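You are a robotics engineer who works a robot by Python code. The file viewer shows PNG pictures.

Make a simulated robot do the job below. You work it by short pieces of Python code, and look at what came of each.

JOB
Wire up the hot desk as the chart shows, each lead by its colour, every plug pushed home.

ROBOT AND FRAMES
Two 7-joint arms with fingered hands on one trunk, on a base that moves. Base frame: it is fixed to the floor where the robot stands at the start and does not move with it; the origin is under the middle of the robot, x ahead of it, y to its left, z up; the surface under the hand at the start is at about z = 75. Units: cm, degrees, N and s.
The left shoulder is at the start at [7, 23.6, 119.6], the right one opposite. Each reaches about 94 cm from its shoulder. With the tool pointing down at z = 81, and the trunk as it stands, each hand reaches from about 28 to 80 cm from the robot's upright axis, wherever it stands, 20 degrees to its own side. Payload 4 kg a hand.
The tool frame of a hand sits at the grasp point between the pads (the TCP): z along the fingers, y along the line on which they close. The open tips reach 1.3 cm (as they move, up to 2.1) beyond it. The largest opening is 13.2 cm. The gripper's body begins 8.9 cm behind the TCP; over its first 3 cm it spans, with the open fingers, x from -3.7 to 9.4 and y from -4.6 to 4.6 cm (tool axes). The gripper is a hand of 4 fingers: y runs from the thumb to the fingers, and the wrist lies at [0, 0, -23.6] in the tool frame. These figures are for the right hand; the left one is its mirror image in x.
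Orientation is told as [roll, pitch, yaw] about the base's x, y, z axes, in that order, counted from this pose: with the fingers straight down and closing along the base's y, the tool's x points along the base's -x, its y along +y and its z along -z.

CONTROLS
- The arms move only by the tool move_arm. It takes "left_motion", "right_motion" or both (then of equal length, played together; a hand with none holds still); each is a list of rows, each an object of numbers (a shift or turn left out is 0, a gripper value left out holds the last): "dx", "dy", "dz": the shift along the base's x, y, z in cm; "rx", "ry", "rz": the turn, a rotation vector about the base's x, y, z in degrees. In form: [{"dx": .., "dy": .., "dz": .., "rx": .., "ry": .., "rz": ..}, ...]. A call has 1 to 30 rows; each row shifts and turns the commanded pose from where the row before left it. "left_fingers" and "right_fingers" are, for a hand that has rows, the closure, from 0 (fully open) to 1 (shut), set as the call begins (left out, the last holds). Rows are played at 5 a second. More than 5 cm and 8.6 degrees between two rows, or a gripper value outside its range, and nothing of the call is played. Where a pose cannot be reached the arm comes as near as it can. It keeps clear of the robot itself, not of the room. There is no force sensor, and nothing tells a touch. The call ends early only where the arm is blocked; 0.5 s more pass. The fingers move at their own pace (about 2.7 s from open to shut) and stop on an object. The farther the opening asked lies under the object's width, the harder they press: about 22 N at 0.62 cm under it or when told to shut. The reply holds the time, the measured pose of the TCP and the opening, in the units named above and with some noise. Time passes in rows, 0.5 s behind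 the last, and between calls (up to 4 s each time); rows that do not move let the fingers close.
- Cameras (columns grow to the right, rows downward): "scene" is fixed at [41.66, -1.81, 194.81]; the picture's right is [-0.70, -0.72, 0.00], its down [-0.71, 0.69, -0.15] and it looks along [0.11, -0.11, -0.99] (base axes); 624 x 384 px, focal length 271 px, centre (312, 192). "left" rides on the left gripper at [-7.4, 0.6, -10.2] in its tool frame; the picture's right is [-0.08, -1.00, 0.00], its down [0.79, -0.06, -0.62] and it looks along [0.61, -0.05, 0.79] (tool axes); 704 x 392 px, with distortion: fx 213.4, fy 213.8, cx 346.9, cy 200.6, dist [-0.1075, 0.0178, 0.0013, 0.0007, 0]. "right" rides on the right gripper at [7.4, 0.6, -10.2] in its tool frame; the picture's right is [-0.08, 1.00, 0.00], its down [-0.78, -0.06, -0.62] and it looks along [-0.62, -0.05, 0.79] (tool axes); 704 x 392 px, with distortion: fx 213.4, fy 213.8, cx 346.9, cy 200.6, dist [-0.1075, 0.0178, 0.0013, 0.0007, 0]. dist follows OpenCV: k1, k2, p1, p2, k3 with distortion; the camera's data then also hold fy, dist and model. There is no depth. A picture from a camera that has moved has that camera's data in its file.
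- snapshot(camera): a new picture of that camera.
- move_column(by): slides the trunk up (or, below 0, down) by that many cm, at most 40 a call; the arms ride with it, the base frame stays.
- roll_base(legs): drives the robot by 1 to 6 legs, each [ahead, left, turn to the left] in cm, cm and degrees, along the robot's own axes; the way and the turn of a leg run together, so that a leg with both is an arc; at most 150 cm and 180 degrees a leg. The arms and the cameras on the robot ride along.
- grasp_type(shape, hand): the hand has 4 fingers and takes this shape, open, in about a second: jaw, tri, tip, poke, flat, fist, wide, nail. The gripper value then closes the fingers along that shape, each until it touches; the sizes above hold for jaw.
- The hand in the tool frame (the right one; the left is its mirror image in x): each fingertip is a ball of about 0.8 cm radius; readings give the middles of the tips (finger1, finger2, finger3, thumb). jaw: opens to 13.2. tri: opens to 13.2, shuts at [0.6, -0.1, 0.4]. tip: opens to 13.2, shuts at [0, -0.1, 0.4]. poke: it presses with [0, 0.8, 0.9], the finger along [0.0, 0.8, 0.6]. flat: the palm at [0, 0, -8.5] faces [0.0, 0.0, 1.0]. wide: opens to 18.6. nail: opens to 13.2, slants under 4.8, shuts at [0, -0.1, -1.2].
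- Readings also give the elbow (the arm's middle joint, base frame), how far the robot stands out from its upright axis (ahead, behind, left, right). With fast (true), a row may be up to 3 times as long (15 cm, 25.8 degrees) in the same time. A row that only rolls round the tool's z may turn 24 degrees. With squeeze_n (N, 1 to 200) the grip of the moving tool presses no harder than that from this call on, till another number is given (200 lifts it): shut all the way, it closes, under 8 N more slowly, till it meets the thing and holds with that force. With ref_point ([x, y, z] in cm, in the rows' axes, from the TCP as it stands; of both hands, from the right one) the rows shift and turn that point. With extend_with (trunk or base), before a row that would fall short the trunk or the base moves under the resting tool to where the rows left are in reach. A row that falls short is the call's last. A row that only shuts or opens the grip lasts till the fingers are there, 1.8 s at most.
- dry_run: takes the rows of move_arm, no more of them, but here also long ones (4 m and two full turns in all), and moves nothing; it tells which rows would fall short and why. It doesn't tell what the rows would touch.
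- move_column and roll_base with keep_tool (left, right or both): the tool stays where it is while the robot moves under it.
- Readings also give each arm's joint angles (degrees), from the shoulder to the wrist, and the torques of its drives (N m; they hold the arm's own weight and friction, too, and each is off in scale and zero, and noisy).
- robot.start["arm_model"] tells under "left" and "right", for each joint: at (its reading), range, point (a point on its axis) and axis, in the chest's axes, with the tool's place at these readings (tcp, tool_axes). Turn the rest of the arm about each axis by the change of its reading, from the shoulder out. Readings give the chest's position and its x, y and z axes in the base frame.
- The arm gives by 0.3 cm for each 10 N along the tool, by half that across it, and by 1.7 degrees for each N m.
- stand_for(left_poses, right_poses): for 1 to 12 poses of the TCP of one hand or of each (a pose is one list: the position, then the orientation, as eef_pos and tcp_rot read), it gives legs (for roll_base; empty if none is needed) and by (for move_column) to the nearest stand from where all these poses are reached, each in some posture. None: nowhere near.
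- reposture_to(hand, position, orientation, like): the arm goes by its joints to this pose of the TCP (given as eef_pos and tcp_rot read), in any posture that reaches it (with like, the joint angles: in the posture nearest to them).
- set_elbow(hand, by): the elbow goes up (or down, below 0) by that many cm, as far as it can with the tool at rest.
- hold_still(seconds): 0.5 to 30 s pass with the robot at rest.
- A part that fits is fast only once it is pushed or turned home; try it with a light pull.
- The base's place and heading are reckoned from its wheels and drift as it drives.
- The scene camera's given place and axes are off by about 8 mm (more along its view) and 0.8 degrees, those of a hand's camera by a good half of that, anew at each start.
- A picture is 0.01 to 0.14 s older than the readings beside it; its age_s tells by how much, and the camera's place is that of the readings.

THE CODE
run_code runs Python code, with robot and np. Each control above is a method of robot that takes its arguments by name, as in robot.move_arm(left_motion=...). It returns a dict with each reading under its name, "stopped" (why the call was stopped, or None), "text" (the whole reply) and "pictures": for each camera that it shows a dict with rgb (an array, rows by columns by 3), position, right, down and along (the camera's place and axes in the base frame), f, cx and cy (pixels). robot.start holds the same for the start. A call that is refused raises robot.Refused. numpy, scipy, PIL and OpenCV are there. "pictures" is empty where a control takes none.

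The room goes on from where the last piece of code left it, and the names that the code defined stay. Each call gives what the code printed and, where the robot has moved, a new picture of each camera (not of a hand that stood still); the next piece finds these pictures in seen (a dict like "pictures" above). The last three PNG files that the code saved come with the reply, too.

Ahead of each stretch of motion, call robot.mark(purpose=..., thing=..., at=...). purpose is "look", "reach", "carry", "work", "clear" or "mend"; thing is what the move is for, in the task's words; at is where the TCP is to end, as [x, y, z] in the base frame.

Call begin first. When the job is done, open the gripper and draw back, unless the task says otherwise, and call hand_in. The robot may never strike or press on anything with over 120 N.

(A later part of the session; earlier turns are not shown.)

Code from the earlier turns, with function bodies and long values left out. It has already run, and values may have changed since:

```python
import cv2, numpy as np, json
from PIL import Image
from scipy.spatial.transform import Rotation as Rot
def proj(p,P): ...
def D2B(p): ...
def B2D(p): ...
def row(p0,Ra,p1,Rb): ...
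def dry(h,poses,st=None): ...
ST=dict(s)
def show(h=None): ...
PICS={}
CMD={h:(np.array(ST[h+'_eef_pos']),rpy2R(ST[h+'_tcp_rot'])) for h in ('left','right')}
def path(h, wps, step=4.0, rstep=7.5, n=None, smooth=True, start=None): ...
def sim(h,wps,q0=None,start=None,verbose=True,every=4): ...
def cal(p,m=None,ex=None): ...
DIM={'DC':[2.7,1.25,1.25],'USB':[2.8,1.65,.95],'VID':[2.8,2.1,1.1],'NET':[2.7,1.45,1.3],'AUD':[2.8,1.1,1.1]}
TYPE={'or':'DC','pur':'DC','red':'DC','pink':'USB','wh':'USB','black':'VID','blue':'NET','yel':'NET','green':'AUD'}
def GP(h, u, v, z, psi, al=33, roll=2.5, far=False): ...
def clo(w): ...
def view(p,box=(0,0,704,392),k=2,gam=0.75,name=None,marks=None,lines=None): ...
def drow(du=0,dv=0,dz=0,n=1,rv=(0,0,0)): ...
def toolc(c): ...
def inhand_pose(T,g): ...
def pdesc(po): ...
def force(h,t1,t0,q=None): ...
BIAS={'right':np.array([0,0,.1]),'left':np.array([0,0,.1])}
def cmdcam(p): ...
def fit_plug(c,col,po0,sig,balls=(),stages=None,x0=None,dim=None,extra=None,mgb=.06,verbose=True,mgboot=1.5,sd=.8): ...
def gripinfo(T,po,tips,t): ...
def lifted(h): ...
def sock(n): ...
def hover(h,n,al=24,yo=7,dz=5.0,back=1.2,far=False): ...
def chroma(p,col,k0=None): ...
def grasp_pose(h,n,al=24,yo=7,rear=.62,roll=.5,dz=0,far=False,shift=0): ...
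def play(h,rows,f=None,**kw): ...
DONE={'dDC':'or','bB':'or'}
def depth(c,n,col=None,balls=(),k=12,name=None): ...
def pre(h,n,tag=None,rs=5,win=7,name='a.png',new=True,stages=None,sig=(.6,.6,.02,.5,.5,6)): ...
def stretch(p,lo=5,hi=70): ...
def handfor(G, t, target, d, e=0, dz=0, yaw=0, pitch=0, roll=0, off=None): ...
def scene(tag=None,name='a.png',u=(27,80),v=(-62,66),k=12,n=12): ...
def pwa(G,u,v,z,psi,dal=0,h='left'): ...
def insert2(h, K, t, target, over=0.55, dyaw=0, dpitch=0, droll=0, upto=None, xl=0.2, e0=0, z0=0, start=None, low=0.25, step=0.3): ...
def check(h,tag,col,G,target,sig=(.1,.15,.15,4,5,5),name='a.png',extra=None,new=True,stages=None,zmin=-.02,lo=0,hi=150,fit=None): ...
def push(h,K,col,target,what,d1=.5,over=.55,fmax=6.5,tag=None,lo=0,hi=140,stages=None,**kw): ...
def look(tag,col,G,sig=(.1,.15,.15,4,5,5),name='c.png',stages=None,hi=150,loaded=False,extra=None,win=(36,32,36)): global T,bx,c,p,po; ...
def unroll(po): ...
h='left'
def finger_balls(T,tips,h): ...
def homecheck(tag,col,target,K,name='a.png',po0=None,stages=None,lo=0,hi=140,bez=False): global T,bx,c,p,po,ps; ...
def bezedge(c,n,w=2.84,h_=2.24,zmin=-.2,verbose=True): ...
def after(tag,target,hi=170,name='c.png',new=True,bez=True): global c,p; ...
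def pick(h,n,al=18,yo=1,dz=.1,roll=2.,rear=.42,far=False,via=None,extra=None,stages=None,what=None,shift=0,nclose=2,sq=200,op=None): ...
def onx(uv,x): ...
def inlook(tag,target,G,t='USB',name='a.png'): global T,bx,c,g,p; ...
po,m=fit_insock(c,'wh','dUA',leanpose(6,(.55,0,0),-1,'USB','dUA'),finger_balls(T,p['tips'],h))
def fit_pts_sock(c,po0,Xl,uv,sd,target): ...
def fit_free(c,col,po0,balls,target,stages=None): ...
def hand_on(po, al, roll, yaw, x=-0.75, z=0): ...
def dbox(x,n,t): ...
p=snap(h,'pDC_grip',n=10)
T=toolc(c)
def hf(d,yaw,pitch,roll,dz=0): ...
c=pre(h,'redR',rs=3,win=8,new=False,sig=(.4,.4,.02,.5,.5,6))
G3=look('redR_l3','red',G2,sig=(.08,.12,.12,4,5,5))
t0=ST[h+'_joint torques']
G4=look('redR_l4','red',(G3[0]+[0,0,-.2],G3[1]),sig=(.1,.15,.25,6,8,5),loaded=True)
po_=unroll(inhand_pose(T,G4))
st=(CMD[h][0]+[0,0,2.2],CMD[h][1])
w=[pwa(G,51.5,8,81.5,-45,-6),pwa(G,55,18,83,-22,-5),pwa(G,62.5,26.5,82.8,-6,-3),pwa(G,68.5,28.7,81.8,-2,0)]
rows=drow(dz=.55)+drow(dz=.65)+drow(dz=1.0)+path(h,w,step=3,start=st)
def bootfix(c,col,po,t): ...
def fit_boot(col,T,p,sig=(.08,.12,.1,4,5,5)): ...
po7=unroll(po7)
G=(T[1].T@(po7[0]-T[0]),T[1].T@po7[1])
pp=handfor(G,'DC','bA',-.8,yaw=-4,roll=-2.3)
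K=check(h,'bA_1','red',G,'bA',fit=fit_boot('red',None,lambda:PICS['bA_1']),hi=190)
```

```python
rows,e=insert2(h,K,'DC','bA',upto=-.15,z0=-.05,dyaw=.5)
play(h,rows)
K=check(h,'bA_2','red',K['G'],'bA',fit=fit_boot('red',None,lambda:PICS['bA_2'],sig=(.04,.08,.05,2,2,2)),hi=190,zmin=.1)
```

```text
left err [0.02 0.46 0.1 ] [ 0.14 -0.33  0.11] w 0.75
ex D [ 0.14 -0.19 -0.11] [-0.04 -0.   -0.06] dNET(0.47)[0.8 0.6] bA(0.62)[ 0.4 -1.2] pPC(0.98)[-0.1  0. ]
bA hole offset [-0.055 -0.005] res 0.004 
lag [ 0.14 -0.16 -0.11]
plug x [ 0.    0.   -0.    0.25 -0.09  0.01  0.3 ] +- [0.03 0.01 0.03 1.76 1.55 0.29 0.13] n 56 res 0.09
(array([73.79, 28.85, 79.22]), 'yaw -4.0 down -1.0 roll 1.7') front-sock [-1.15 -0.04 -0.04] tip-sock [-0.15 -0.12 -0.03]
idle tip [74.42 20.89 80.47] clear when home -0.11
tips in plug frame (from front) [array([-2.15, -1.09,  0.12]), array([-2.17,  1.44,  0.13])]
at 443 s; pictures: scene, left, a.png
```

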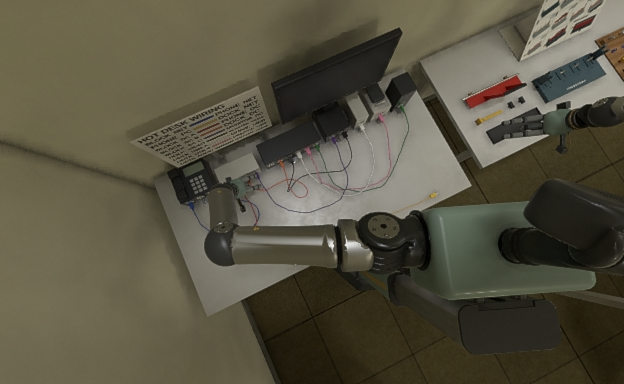

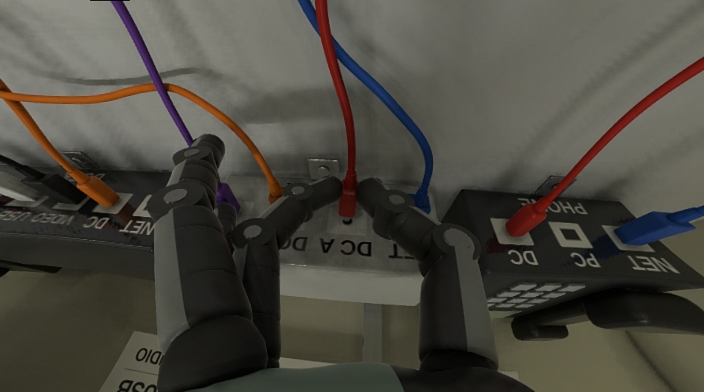

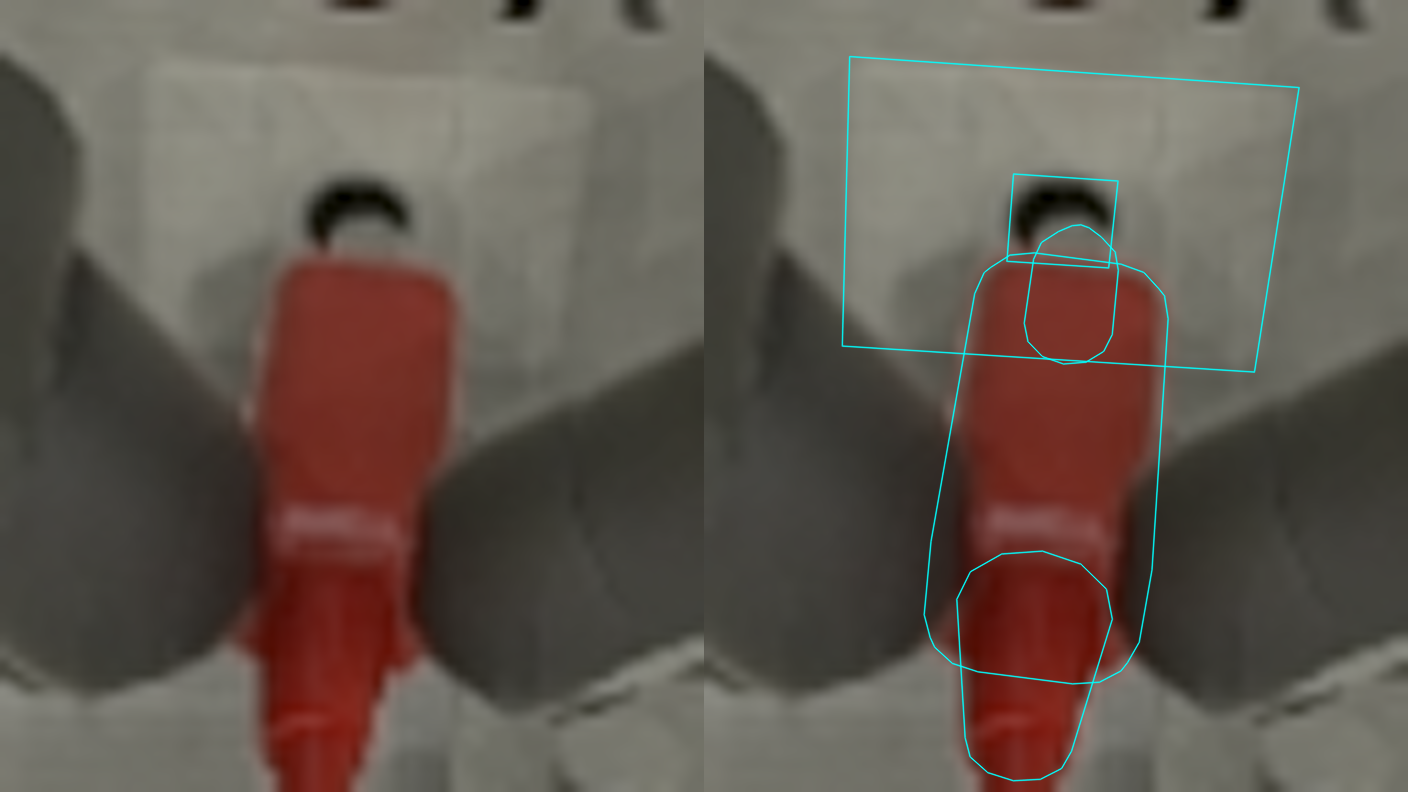

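```python
push(h,K,'red','bA','red plug into BLOCK DC A',d1=.45,over=1.0,fmax=7.5,low=.05,xl=-.3,z0=-.05,e0=-.01,hi=190)
```

```text
left err [-0.46  0.53  0.15] [ 0.05 -0.13  0.09] w 0.76
entry force [ 3.7  0.8 -0.3] lag [-0.47  0.07  0.06]
left err [-1.24  0.62  0.23] [0.19 0.56 0.01] w 0.83
home force [14.2  3.6 -5. ] [[-2.37, 7.78, 0.43], [0.04, 1.05, 0.51], [2.32, 7.83, 0.32], [0.06, -1.07, 0.21]]
ex D [-0.9   0.09 -0.06] [ 0.   -0.01 -0.01] dNET(0.76)[-0.9 -0.7] pPC(0.98)[-0.  0.]
lag [-1.04  0.25  0.05]
if no slip: front [-0.06  0.15 -0.07]
bA (array([74.95, 28.97, 79.11]), 'yaw -3.9 down -6.8 roll -1.9') front-sock [-0.    0.07 -0.03] +- 0.11 bias 0.56 n 59 res 0.11
tips in plug frame (from front) [array([-2.17, -0.87,  0.27]), array([-2.18,  1.26,  0.5 ]), array([ 0.07, -7.63,  0.93]), array([-4.57, -7.6 ,  0.3 ])]
at 446 s; pictures: scene, left, a.png
```

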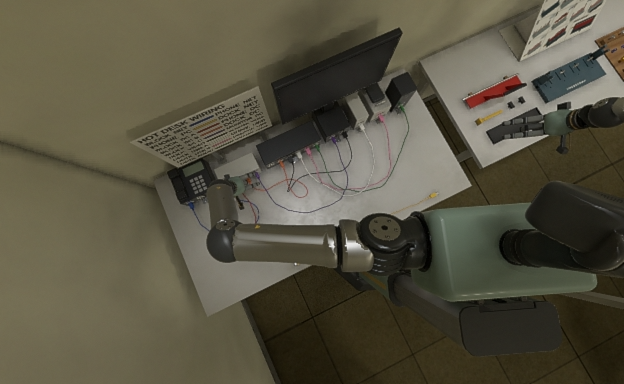

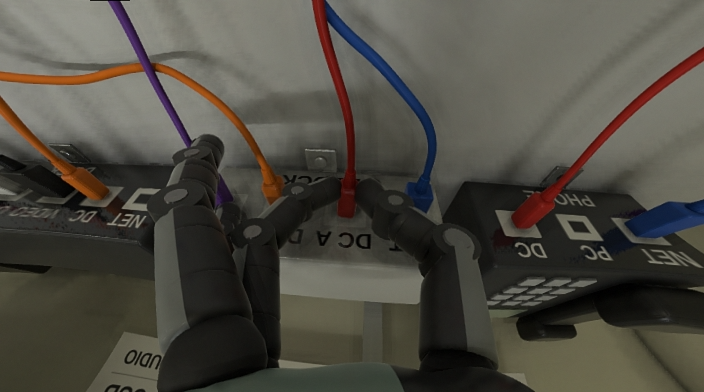

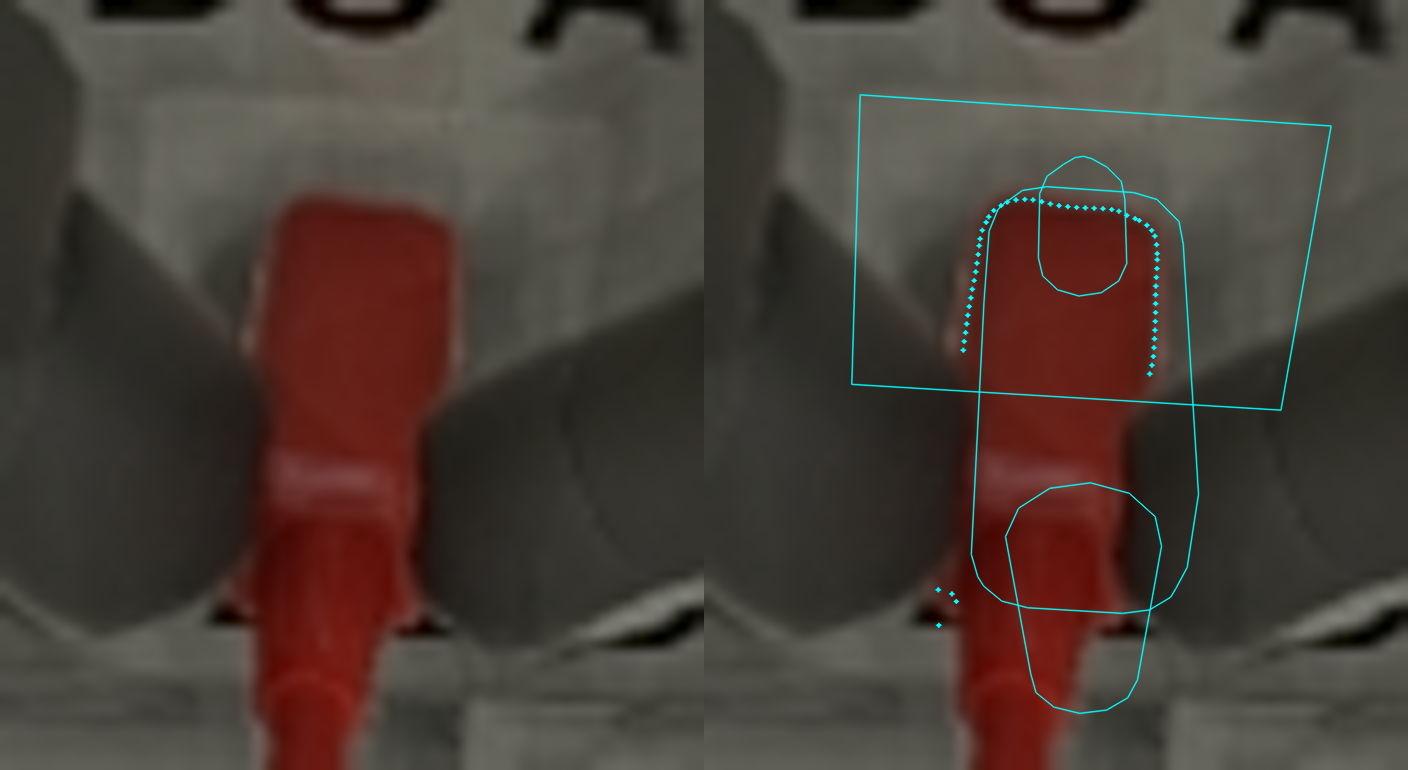

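```python
o=bezedge(c,'bA');print([B2D(T[0]+T[1]@p['tips'][i]).round(2) for i in range(4)],sock('bA'),sock('bC'))
play(h,drow(dv=-.17,du=.04,rv=(0,0,-.8))+drow(dv=-.17,du=.1,rv=(0,0,-.8)));print('force',force(h,ST[h+'_joint torques'],K['t0'])[0])
homecheck('bA_home2','red','bA',K,hi=150,bez=True)
```

```text
bA bezel offset [0.069 0.04 ] size -0.02 res 0.009
[array([71.1 , 21.62, 79.27]), array([73.97, 28.17, 79.3 ]), array([75.63, 21.31, 80.45]), array([74.08, 30.3 , 79.46])] [76.20968798 28.80934727 79.28869753] [76.1599601  20.01164356 79.28869753]
left err [-1.29  0.72  0.13] [0.41 0.64 0.46] w 0.83
force [15.1  0.1 -6.7]
ex D [-1.09  0.18  0.01] [ 0. -0. -0.] dNET(0.61)[1.3 0.1] pPC(0.98)[-0.  0.]
bA bezel offset [-0.022 -0.045] size 0.048 res 0.009
lag [-1.23  0.36  0.17]
if no slip: front [-0.12 -0.13  0.05]
bA (array([74.93, 28.78, 79.21]), 'yaw -1.0 down -3.0 roll 4.5') front-sock [-0.01 -0.05 -0.01] +- 0.09 bias 0.45 n 55 res 0.11
tips in plug frame (from front) [array([-2.28, -0.83,  0.33]), array([-2.16,  1.3 ,  0.32]), array([-0.52, -7.6 ,  1.79]), array([-5.16, -7.35,  0.94])]
at 446 s; pictures: scene, a.png
```

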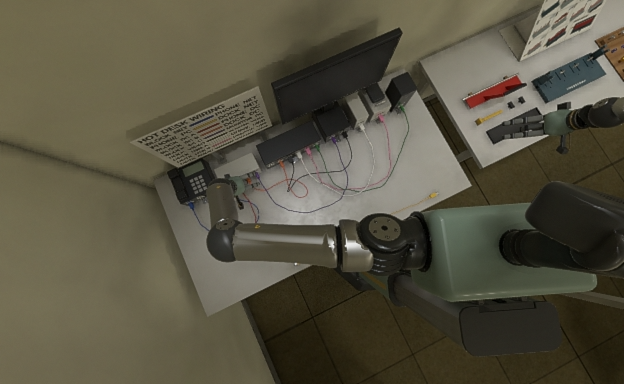

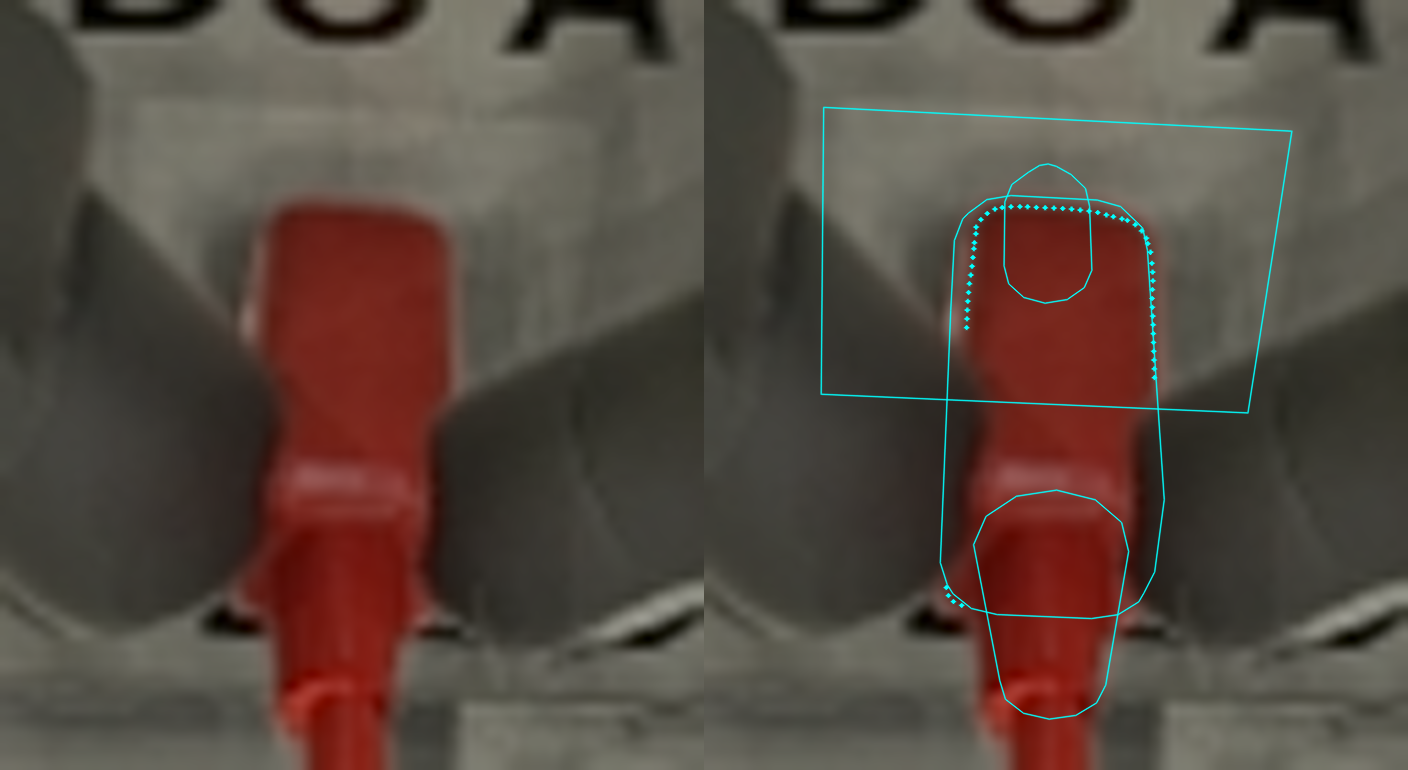

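```python
DONE['bA']='red'
p0,R_=CMD[h];a=(p0+D2B((-1.1,.15,0)),R_);a1=(a[0]+D2B((0,-.15,.12)),R_);a2=(a[0]+D2B((-.5,-.15,.9)),R_);b=(a[0]+D2B((-2.0,-.1,2.6)),R_)
play(h,[row(p0,R_,*a)])
robot.mark(purpose='clear',thing='red plug in BLOCK DC A',at=b[0].tolist())
play(h,[row(*a,*a1),row(*a1,*a2),row(*a2,*b)],clo(1.75))
after('bA_after','bA',hi=170,bez=False)
ims=[depth(c,k_) for k_ in('bA','pDC')]
Image.fromarray(np.hstack([cv2.resize(i,(600,600)) for i in ims])).save('b.png')
q=scene('s_ba','a.png',u=(27,80),v=(-62,55),k=14)
```

```text
left err [-0.28  0.81  0.28] [0.27 0.15 0.44] w 0.83
left err [-0.06  0.5   0.25] [ 0.04 -0.23  0.39] w 1.78
ex D [ 0.12 -0.03 -0.05] [-0.01 -0.   -0.02] dNET(0.43)[-1.3 -0.3] pPC(0.99)[-0.  0.]
bA (array([74.9 , 28.78, 79.26]), 'yaw 1.0 down -0.7 roll -0.6') front-sock [-0.03 -0.01 -0.01] +- 0.09 bias 0.49 n 92 res 0.1
bA (array([74.87, 28.79, 79.28]), 'yaw 0.8 down -0.2 roll 2.0') front-sock [-0.07 -0.   -0.  ] +- 0.09 bias 0.18 n 91 res 0.07
pDC (array([74.83, 41.12, 79.31]), 'yaw -0.0 down 0.7 roll -2.7') front-sock [-0.17  0.01  0.01] +- 0.06 bias -0.0 n 101 res 0.07
at 449 s; pictures: scene, left, c.png, b.png, a.png
```

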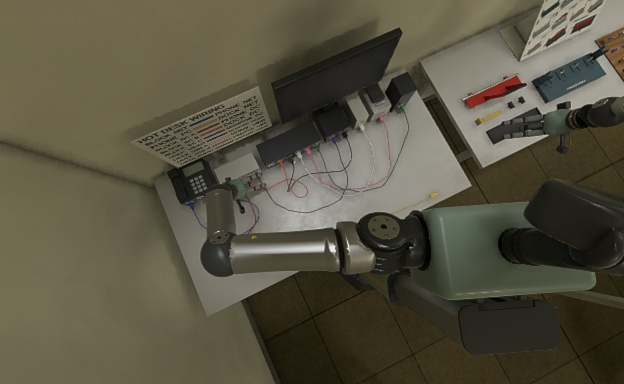

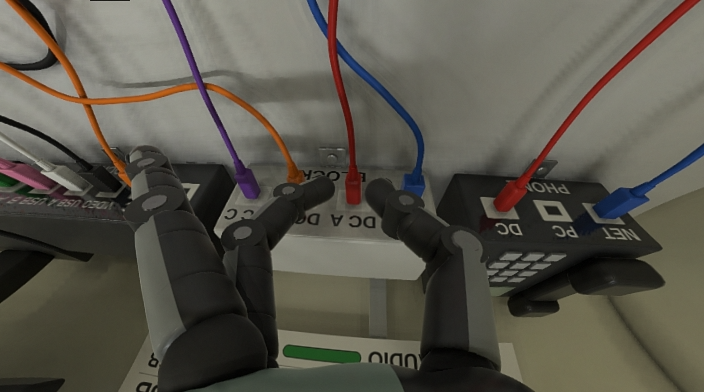

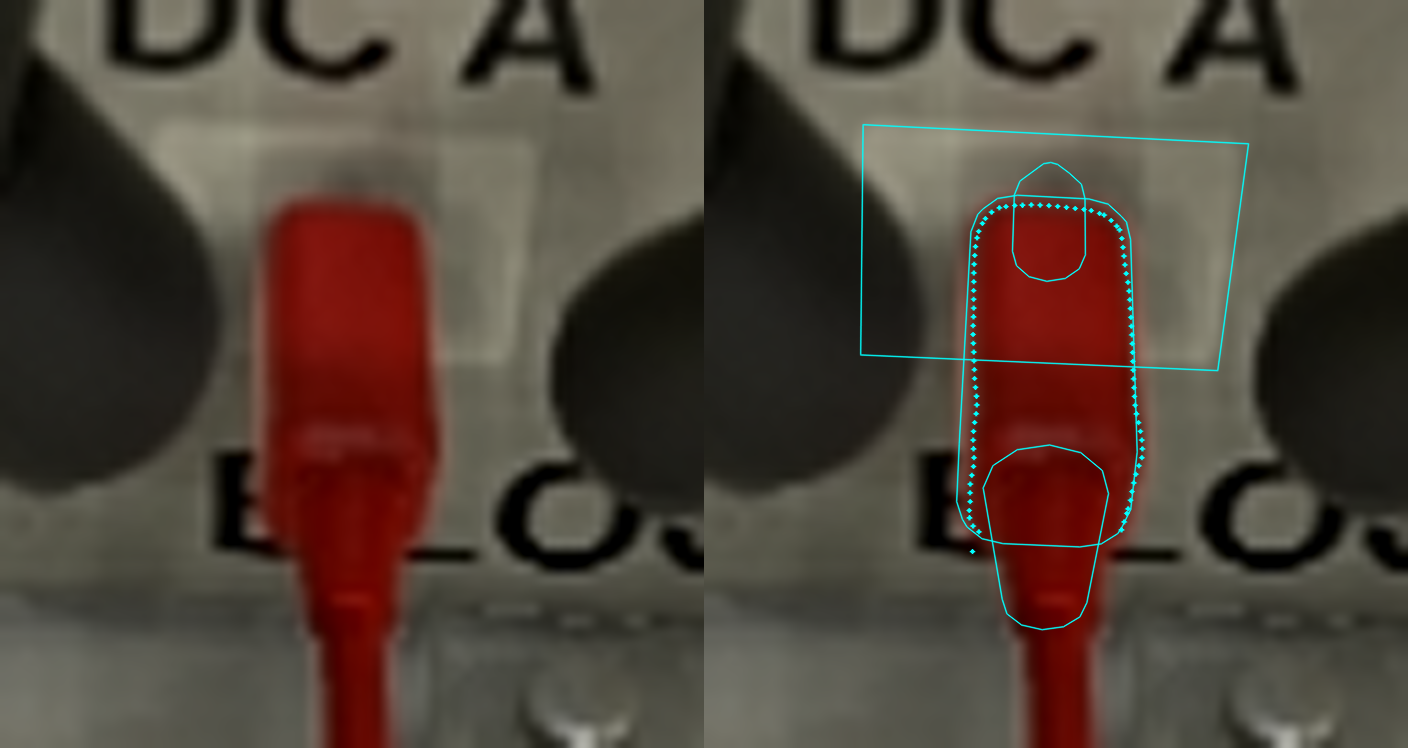

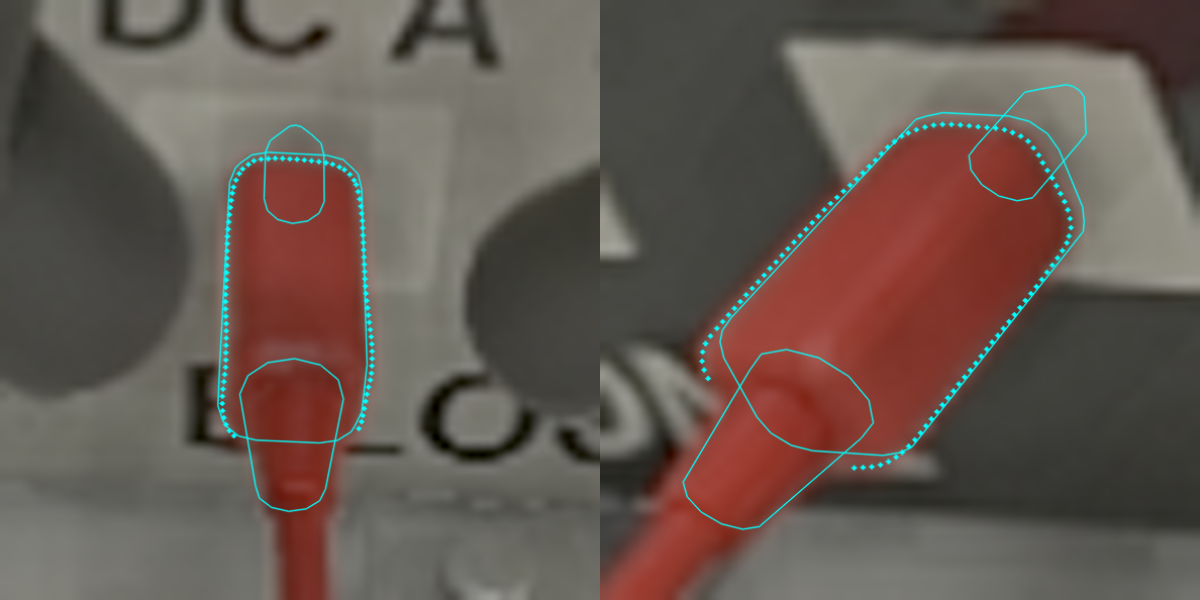

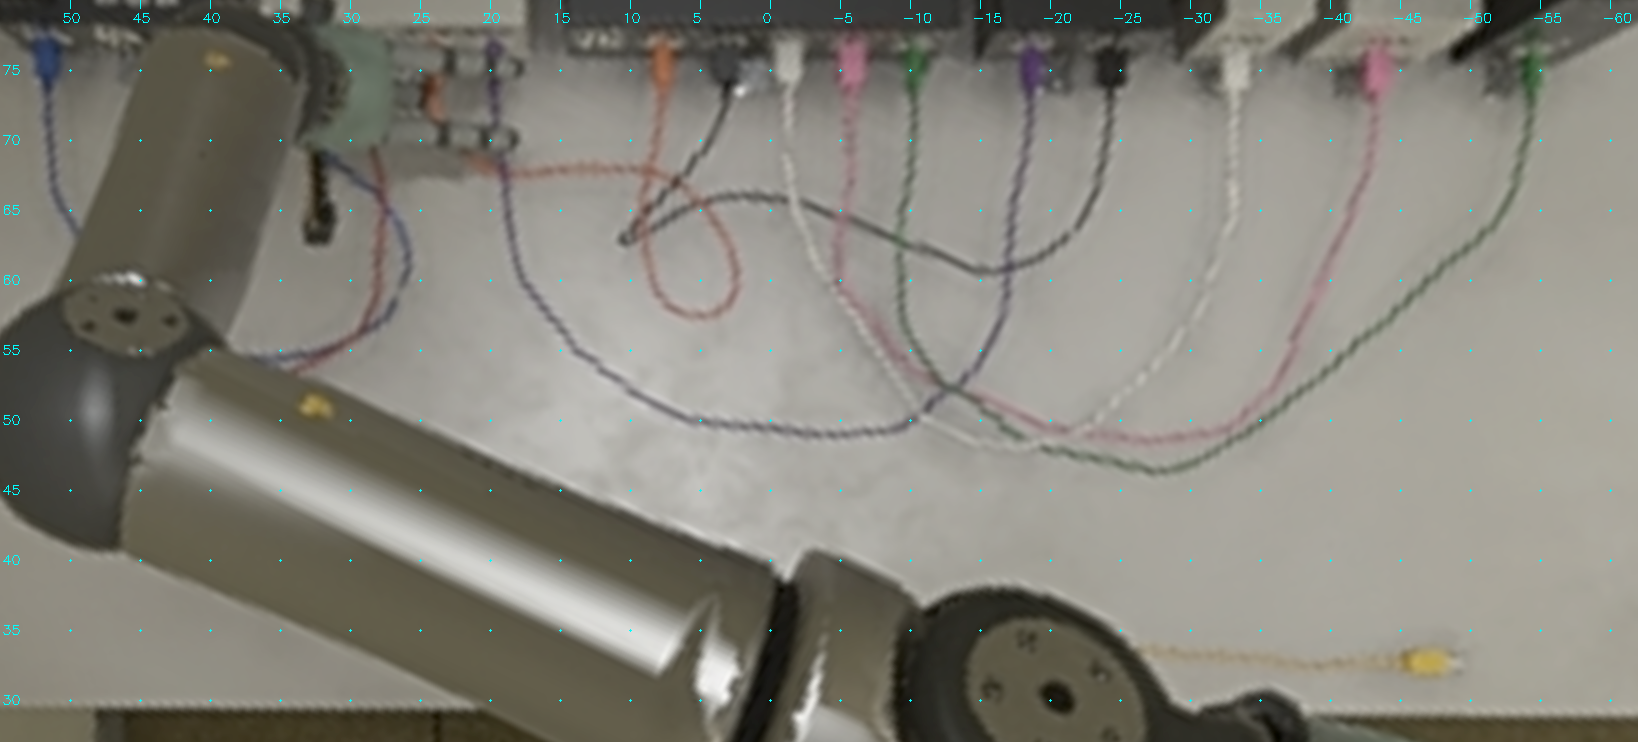

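```python
n='yelL';hv=hover(h,n,al=18,yo=0,dz=4.2);hv=(hv[0]-BIAS[h],hv[1])
wps=[GP(h,64,27.5,85.5,10,16),GP(h,51,23,85,45,18),GP(h,38.5,18.5,82.5,78,18),hv]
print(dry(h,wps+[grasp_pose(h,n,al=18,yo=0,dz=.1,roll=2,rear=.42)],ST)['text'][:30]);sim(h,wps,every=4)
rows=path(h,wps,step=4.2,rstep=7.8);print(len(rows))
robot.mark(purpose='reach',thing='yellow plug',at=hv[0].tolist())
play(h,rows,clo(2.6));show(h)
c=pre(h,'yelL',rs=6,win=7)
```

```text
every row is in reach
left fin
0 [  52.  100. -104.   95.  -23.    0.   19.] 0.0 [ 43.  31. 136.]
4 [  51.  111. -114.  121.  -15.  -25.   46.] 0.0 [ 37.  32. 140.]
8 [  50.  107. -130.  132.   -4.  -47.   72.] 0.0 [ 38.  32. 139.]
12 [  39.   83. -143.  132.   18.  -63.  105.] 0.0 [ 47.  29. 129.]
13
left err [0.2  0.66 0.38] [0.42 0.22 0.04] w 2.66
left D [33.23 17.32 80.56] rpy [2.4, 18.4, -107.8] w 2.66 q [25.7, 86.1, -129.6, 131.8, 16.9, -62.2, 102.8] el [ 46.  29. 130.]
ex D [ 0.12 -0.01  0.05] [ 0.02 -0.02  0.  ] pPC(0.99)[-0.  0.]
bias [0.03 0.54 0.34]
plug x [-0.   -0.01 -0.   -0.13 -0.   -0.05  0.14] +- [0.03 0.01 0.02 0.47 0.48 0.53 0.09] n 113 res 0.21
yelL [32.69 19.37 89.57]
at 452 s; pictures: scene, left, a.png
```

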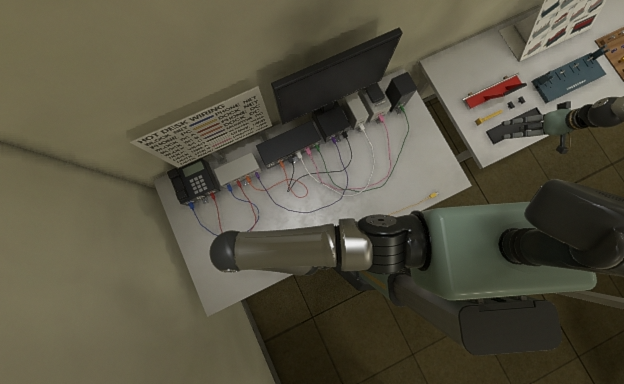

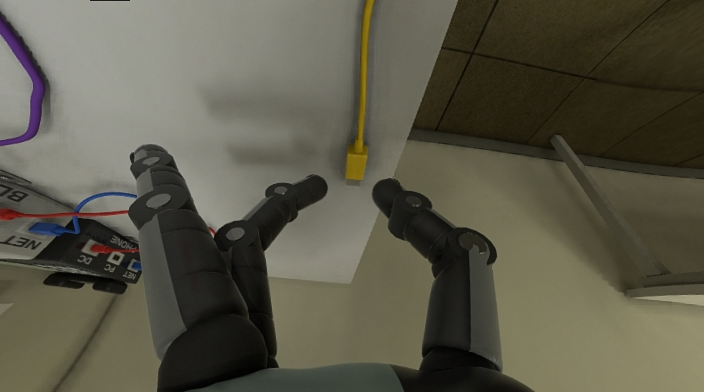

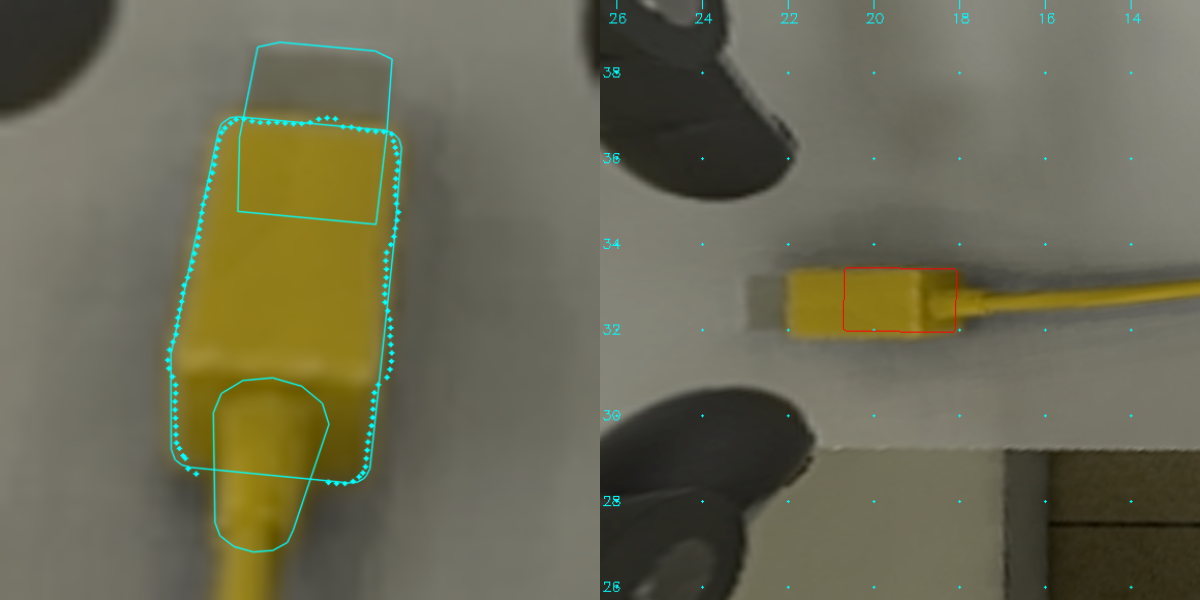

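```python
G=pick(h,'yelL',al=18,yo=0,dz=.0,roll=2.5,rear=.48,what='yellow plug',sq=200,shift=-.25)
```

```text
left err [-0.03  0.7   0.5 ] [ 0.42  0.41 -0.05] w 2.67
force [ 0.5 -0.5 -9.8]
left err [-0.16  0.5   0.52] [0.41 0.6  0.11] w 1.2
[[-2.27, 8.61, 0.05], [-0.04, 1.05, 0.49], [2.27, 8.72, 0.01], [0.03, -1.42, 0.38]] force [ 1.5  0.8 -7.8]
ex D [ 0.   -0.06  0.19] [0. 0. 0.] pPC(0.91)[1.1 0.3]
lag [ 0.   -0.06  0.19]
plug x [-0.02 -0.02 -0.02  1.22 -1.44  0.61 -0.09] +- [0.06 0.01 0.04 1.66 1.13 0.84 0.14] n 79 res 0.1
(array([32.88, 19.35, 75.74]), 'yaw 90.2 down -1.4 roll 1.2') half height 0.64
tips in plug frame (from front) [array([-2.2 , -1.09,  0.47]), array([-2.14,  1.38,  0.46]), array([-0.03, -7.73,  1.57]), array([-4.43, -7.77,  0.24])]
at 455 s; pictures: scene, left, a.png
```

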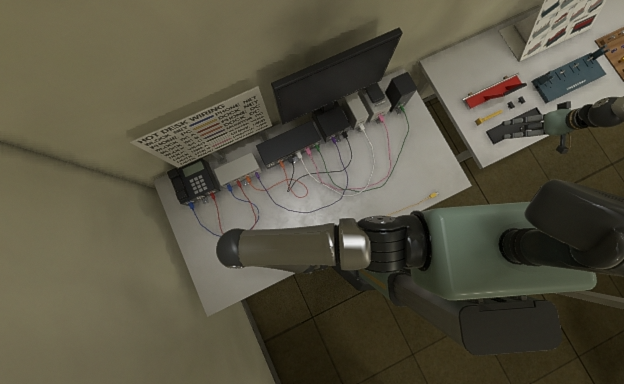

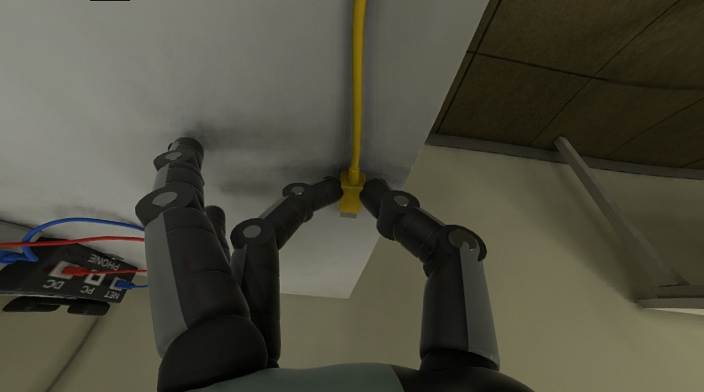

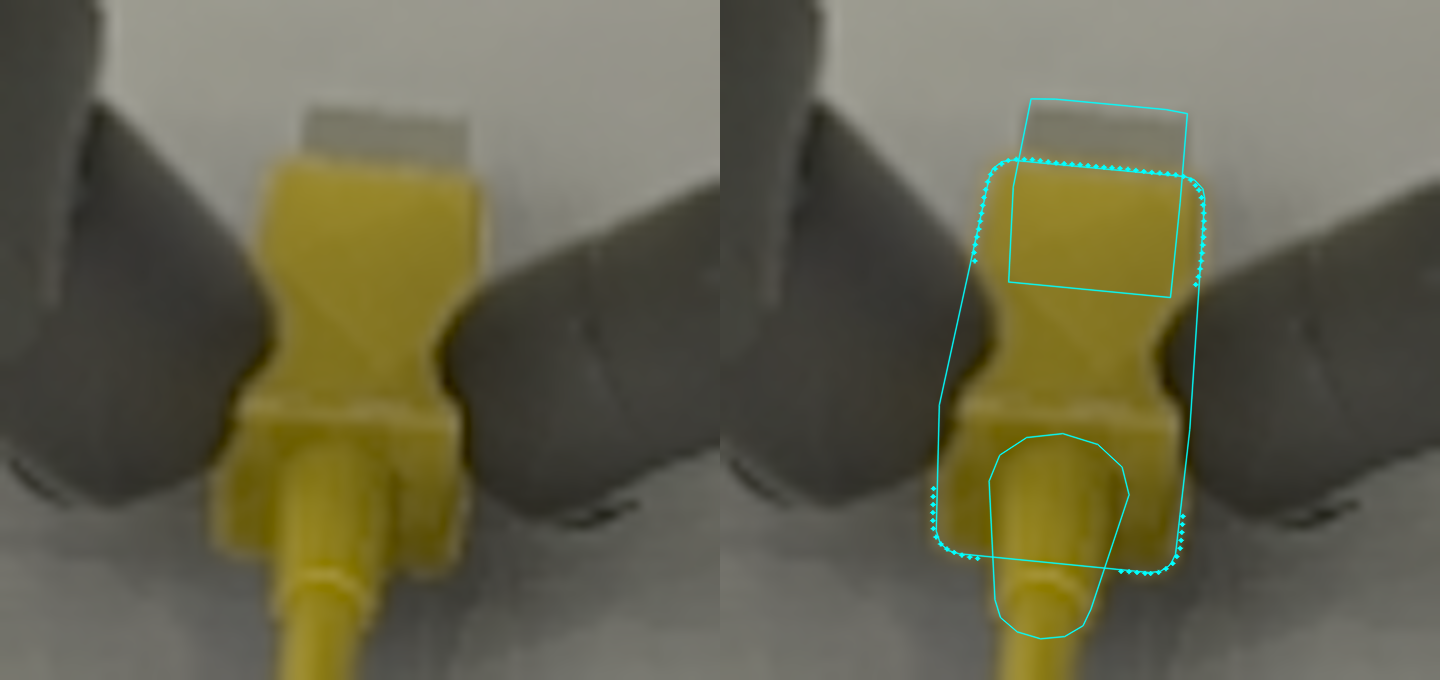

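```python
bx=(316,160,386,230)
Image.fromarray(np.hstack([view(stretch(PICS[k_],0,160),bx,7,gam=.7) for k_ in('blueR_shut','blueL_shut','bNET_2','yelL_shut')])).save('a.png')
for k_,col in(('blueR_shut','blue'),('blueL_shut','blue'),('bNET_2','blue'),('yelL_shut','yel')):
    p_=PICS[k_];c_=cal(cmdcam(p_));T_=toolc(c_);po_,m=fit_plug(c_,col,inhand_pose(T_,G),(.07,.15,.12,4,4,4),finger_balls(T_,p_['tips'],h),verbose=False);print(k_,p_['w']);gripinfo(T_,po_,[p_['tips'][1],p_['tips'][3]],'NET')
```

```text
blueR_shut 1.31
tips in plug frame (from front) [array([-2.24, -1.05,  0.61]), array([-2.14,  1.49,  0.5 ])]
blueL_shut 1.18
tips in plug frame (from front) [array([-2.22, -1.14,  0.45]), array([-2.2 ,  1.5 ,  0.48])]
bNET_2 1.11
tips in plug frame (from front) [array([-2.22, -1.14,  0.47]), array([-2.27,  1.48,  0.48])]
yelL_shut 1.2
tips in plug frame (from front) [array([-2.19, -1.09,  0.47]), array([-2.13,  1.38,  0.45])]
at 455 s; pictures: a.png
```

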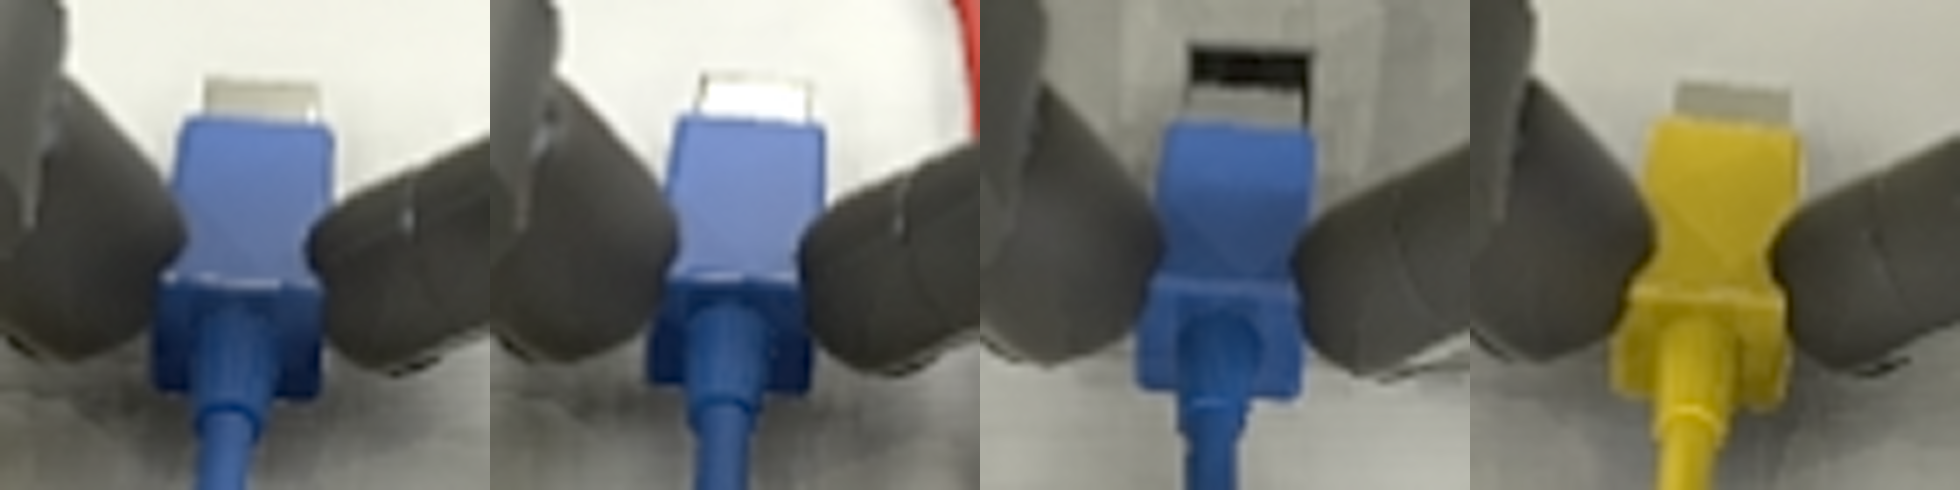

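```python
BIAS[h]=D2B((-.12,.58,.3))
pp=handfor(G,'NET','pPC',-.9,yaw=-3.5);r0,st=lifted(h)
w=[pwa(G,39.5,28.5,80.5,66,0),pwa(G,52,40,82.8,30,0),pwa(G,64,46,82.6,2,0),(pp[0]+D2B((-2.2,0,1.0)),pp[1]),pp]
print(dry(h,[st]+w+[(pp[0]+D2B((3.6,0,0)),pp[1])],ST)['text'][:30]);sim(h,[st]+w+[(pp[0]+D2B((3.6,0,0)),pp[1])],every=6)
rows=r0+path(h,w,step=3.0,start=st);print(len(rows))
robot.mark(purpose='carry',thing='yellow plug to PHONE PC',at=pp[0].tolist())
play(h,rows);show(h);print(ST[h+'_fingertips'])
K=check(h,'pPC_1','yel',G,'pPC',zmin=.05)
```

```text
every row is in reach
left fin
0 [  18.   86. -123.  127.   19.  -56.   97.] 0.0 [ 45.  29. 130.]
6 [  19.  106. -115.  109.   17.  -17.   55.] 0.0 [ 42.  30. 141.]
12 [  19.   95. -100.   66.    8.   25.   26.] 0.0 [ 45.  30. 134.]
15 [ 30.  73. -96.  28. -10.  43.  12.] 0.0 [ 50.  25. 124.]
20
left err [-0.26  0.49  0.07] [ 0.45 -0.09  0.4 ] w 1.12
left D [71.49 46.26 79.95] rpy [2.7, 16.9, 158.7] w 1.12 q [21.2, 82.6, -92.0, 44.1, -2.6, 35.7, 16.3] el [ 48.  28. 128.]
[[-2.31, 7.8, 0.42], [-0.04, 1.05, 0.49], [2.31, 7.81, 0.37], [0.02, -1.65, 0.31]]
ex D [-0.02 -0.05 -0.04] [-0.   -0.01 -0.01] pPC(0.94)[-0.  0.]
pPC hole offset [0.006 0.001] res 0.002 
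lag [-0.02 -0.06 -0.04]
plug x [-0.02  0.01 -0.05  0.75 -0.46  0.73 -0.03] +- [0.08 0.01 0.07 1.4  1.3  0.61 0.14] n 90 res 0.13
(array([72.57, 46.27, 79.21]), 'yaw -2.8 down -0.6 roll 1.3') front-sock [-2.43  0.1  -0.07] tip-sock [-0.93  0.02 -0.05]
idle tip [73.37 38.36 80.81] clear when home -0.24
tips in plug frame (from front) [array([-2.19, -1.09,  0.54]), array([-2.13,  1.62,  0.55])]
at 461 s; pictures: scene, left, a.png
```

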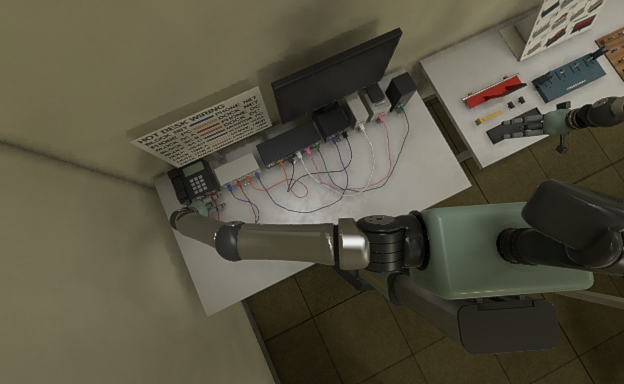

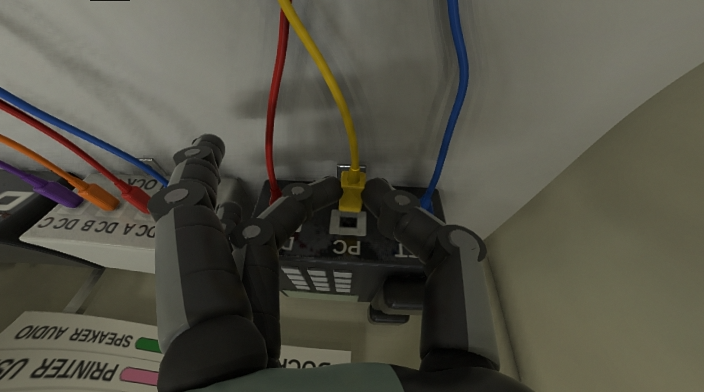

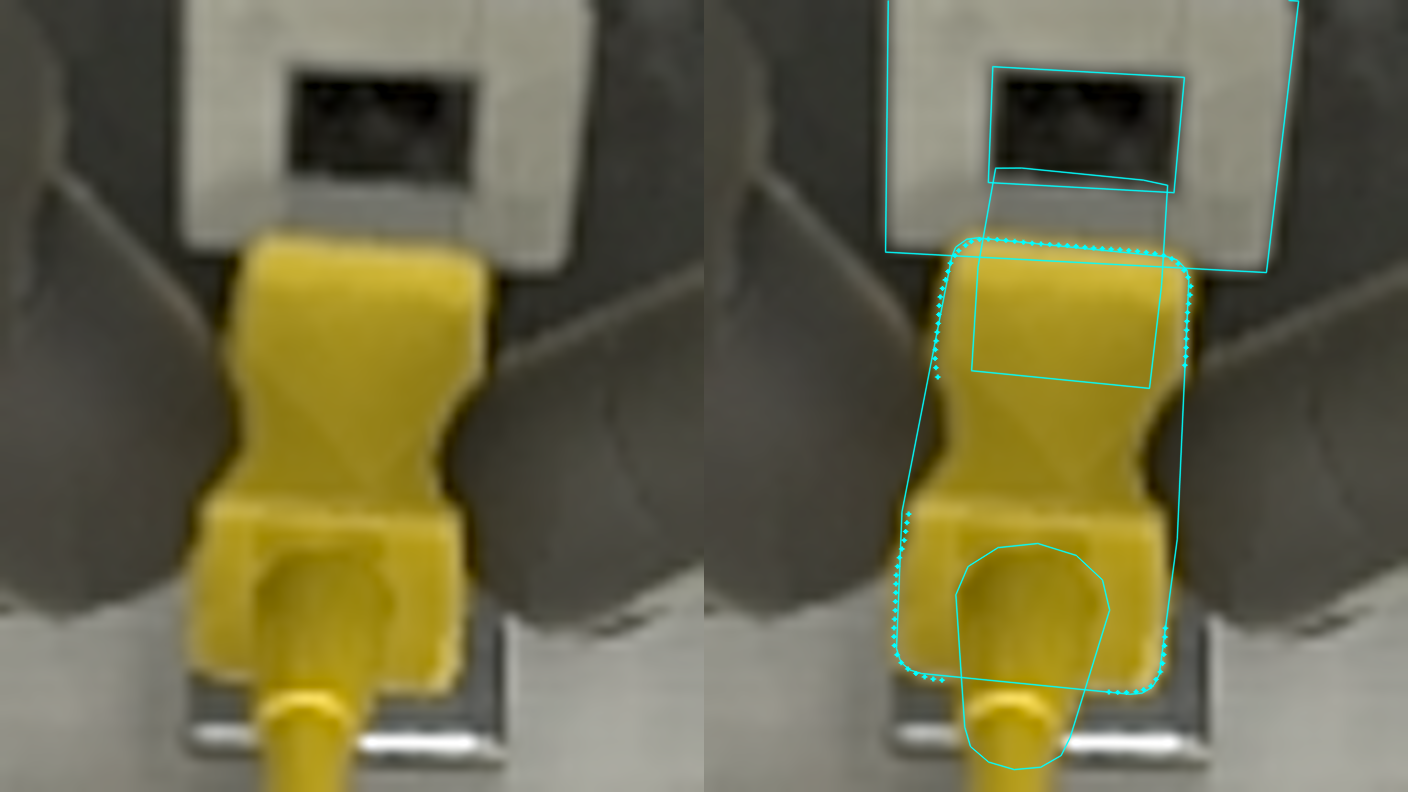

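```python
rows,e=insert2(h,K,'NET','pPC',upto=-.3,dyaw=-.4,droll=-1.2)
play(h,rows)
K=check(h,'pPC_2','yel',K['G'],'pPC',sig=(.05,.08,.06,2,2,2),zmin=.12)
```

```text
left err [-0.13  0.43  0.24] [ 0.01 -0.29  0.11] w 1.12
ex D [-0.04 -0.05 -0.1 ] [ 0. -0. -0.] dNET(0.68)[-1.  -0.3] pPC(0.82)[-0.7 -1.1]
pPC hole offset [0.055 0.018] res 0.003 
lag [-0.04 -0.11 -0.12]
plug x [-0.    0.   -0.   -0.29 -0.07 -0.18 -0.01] +- [0.04 0.01 0.03 1.21 1.05 0.56 0.12] n 88 res 0.1
(array([73.19, 46.21, 79.17]), 'yaw -3.4 down -0.7 roll -0.7') front-sock [-1.82  0.03 -0.1 ] tip-sock [-0.32 -0.06 -0.08]
idle tip [73.92 38.34 81.01] clear when home -0.18
tips in plug frame (from front) [array([-2.18, -1.1 ,  0.54]), array([-2.13,  1.61,  0.56])]
at 461 s; pictures: scene, left, a.png
```

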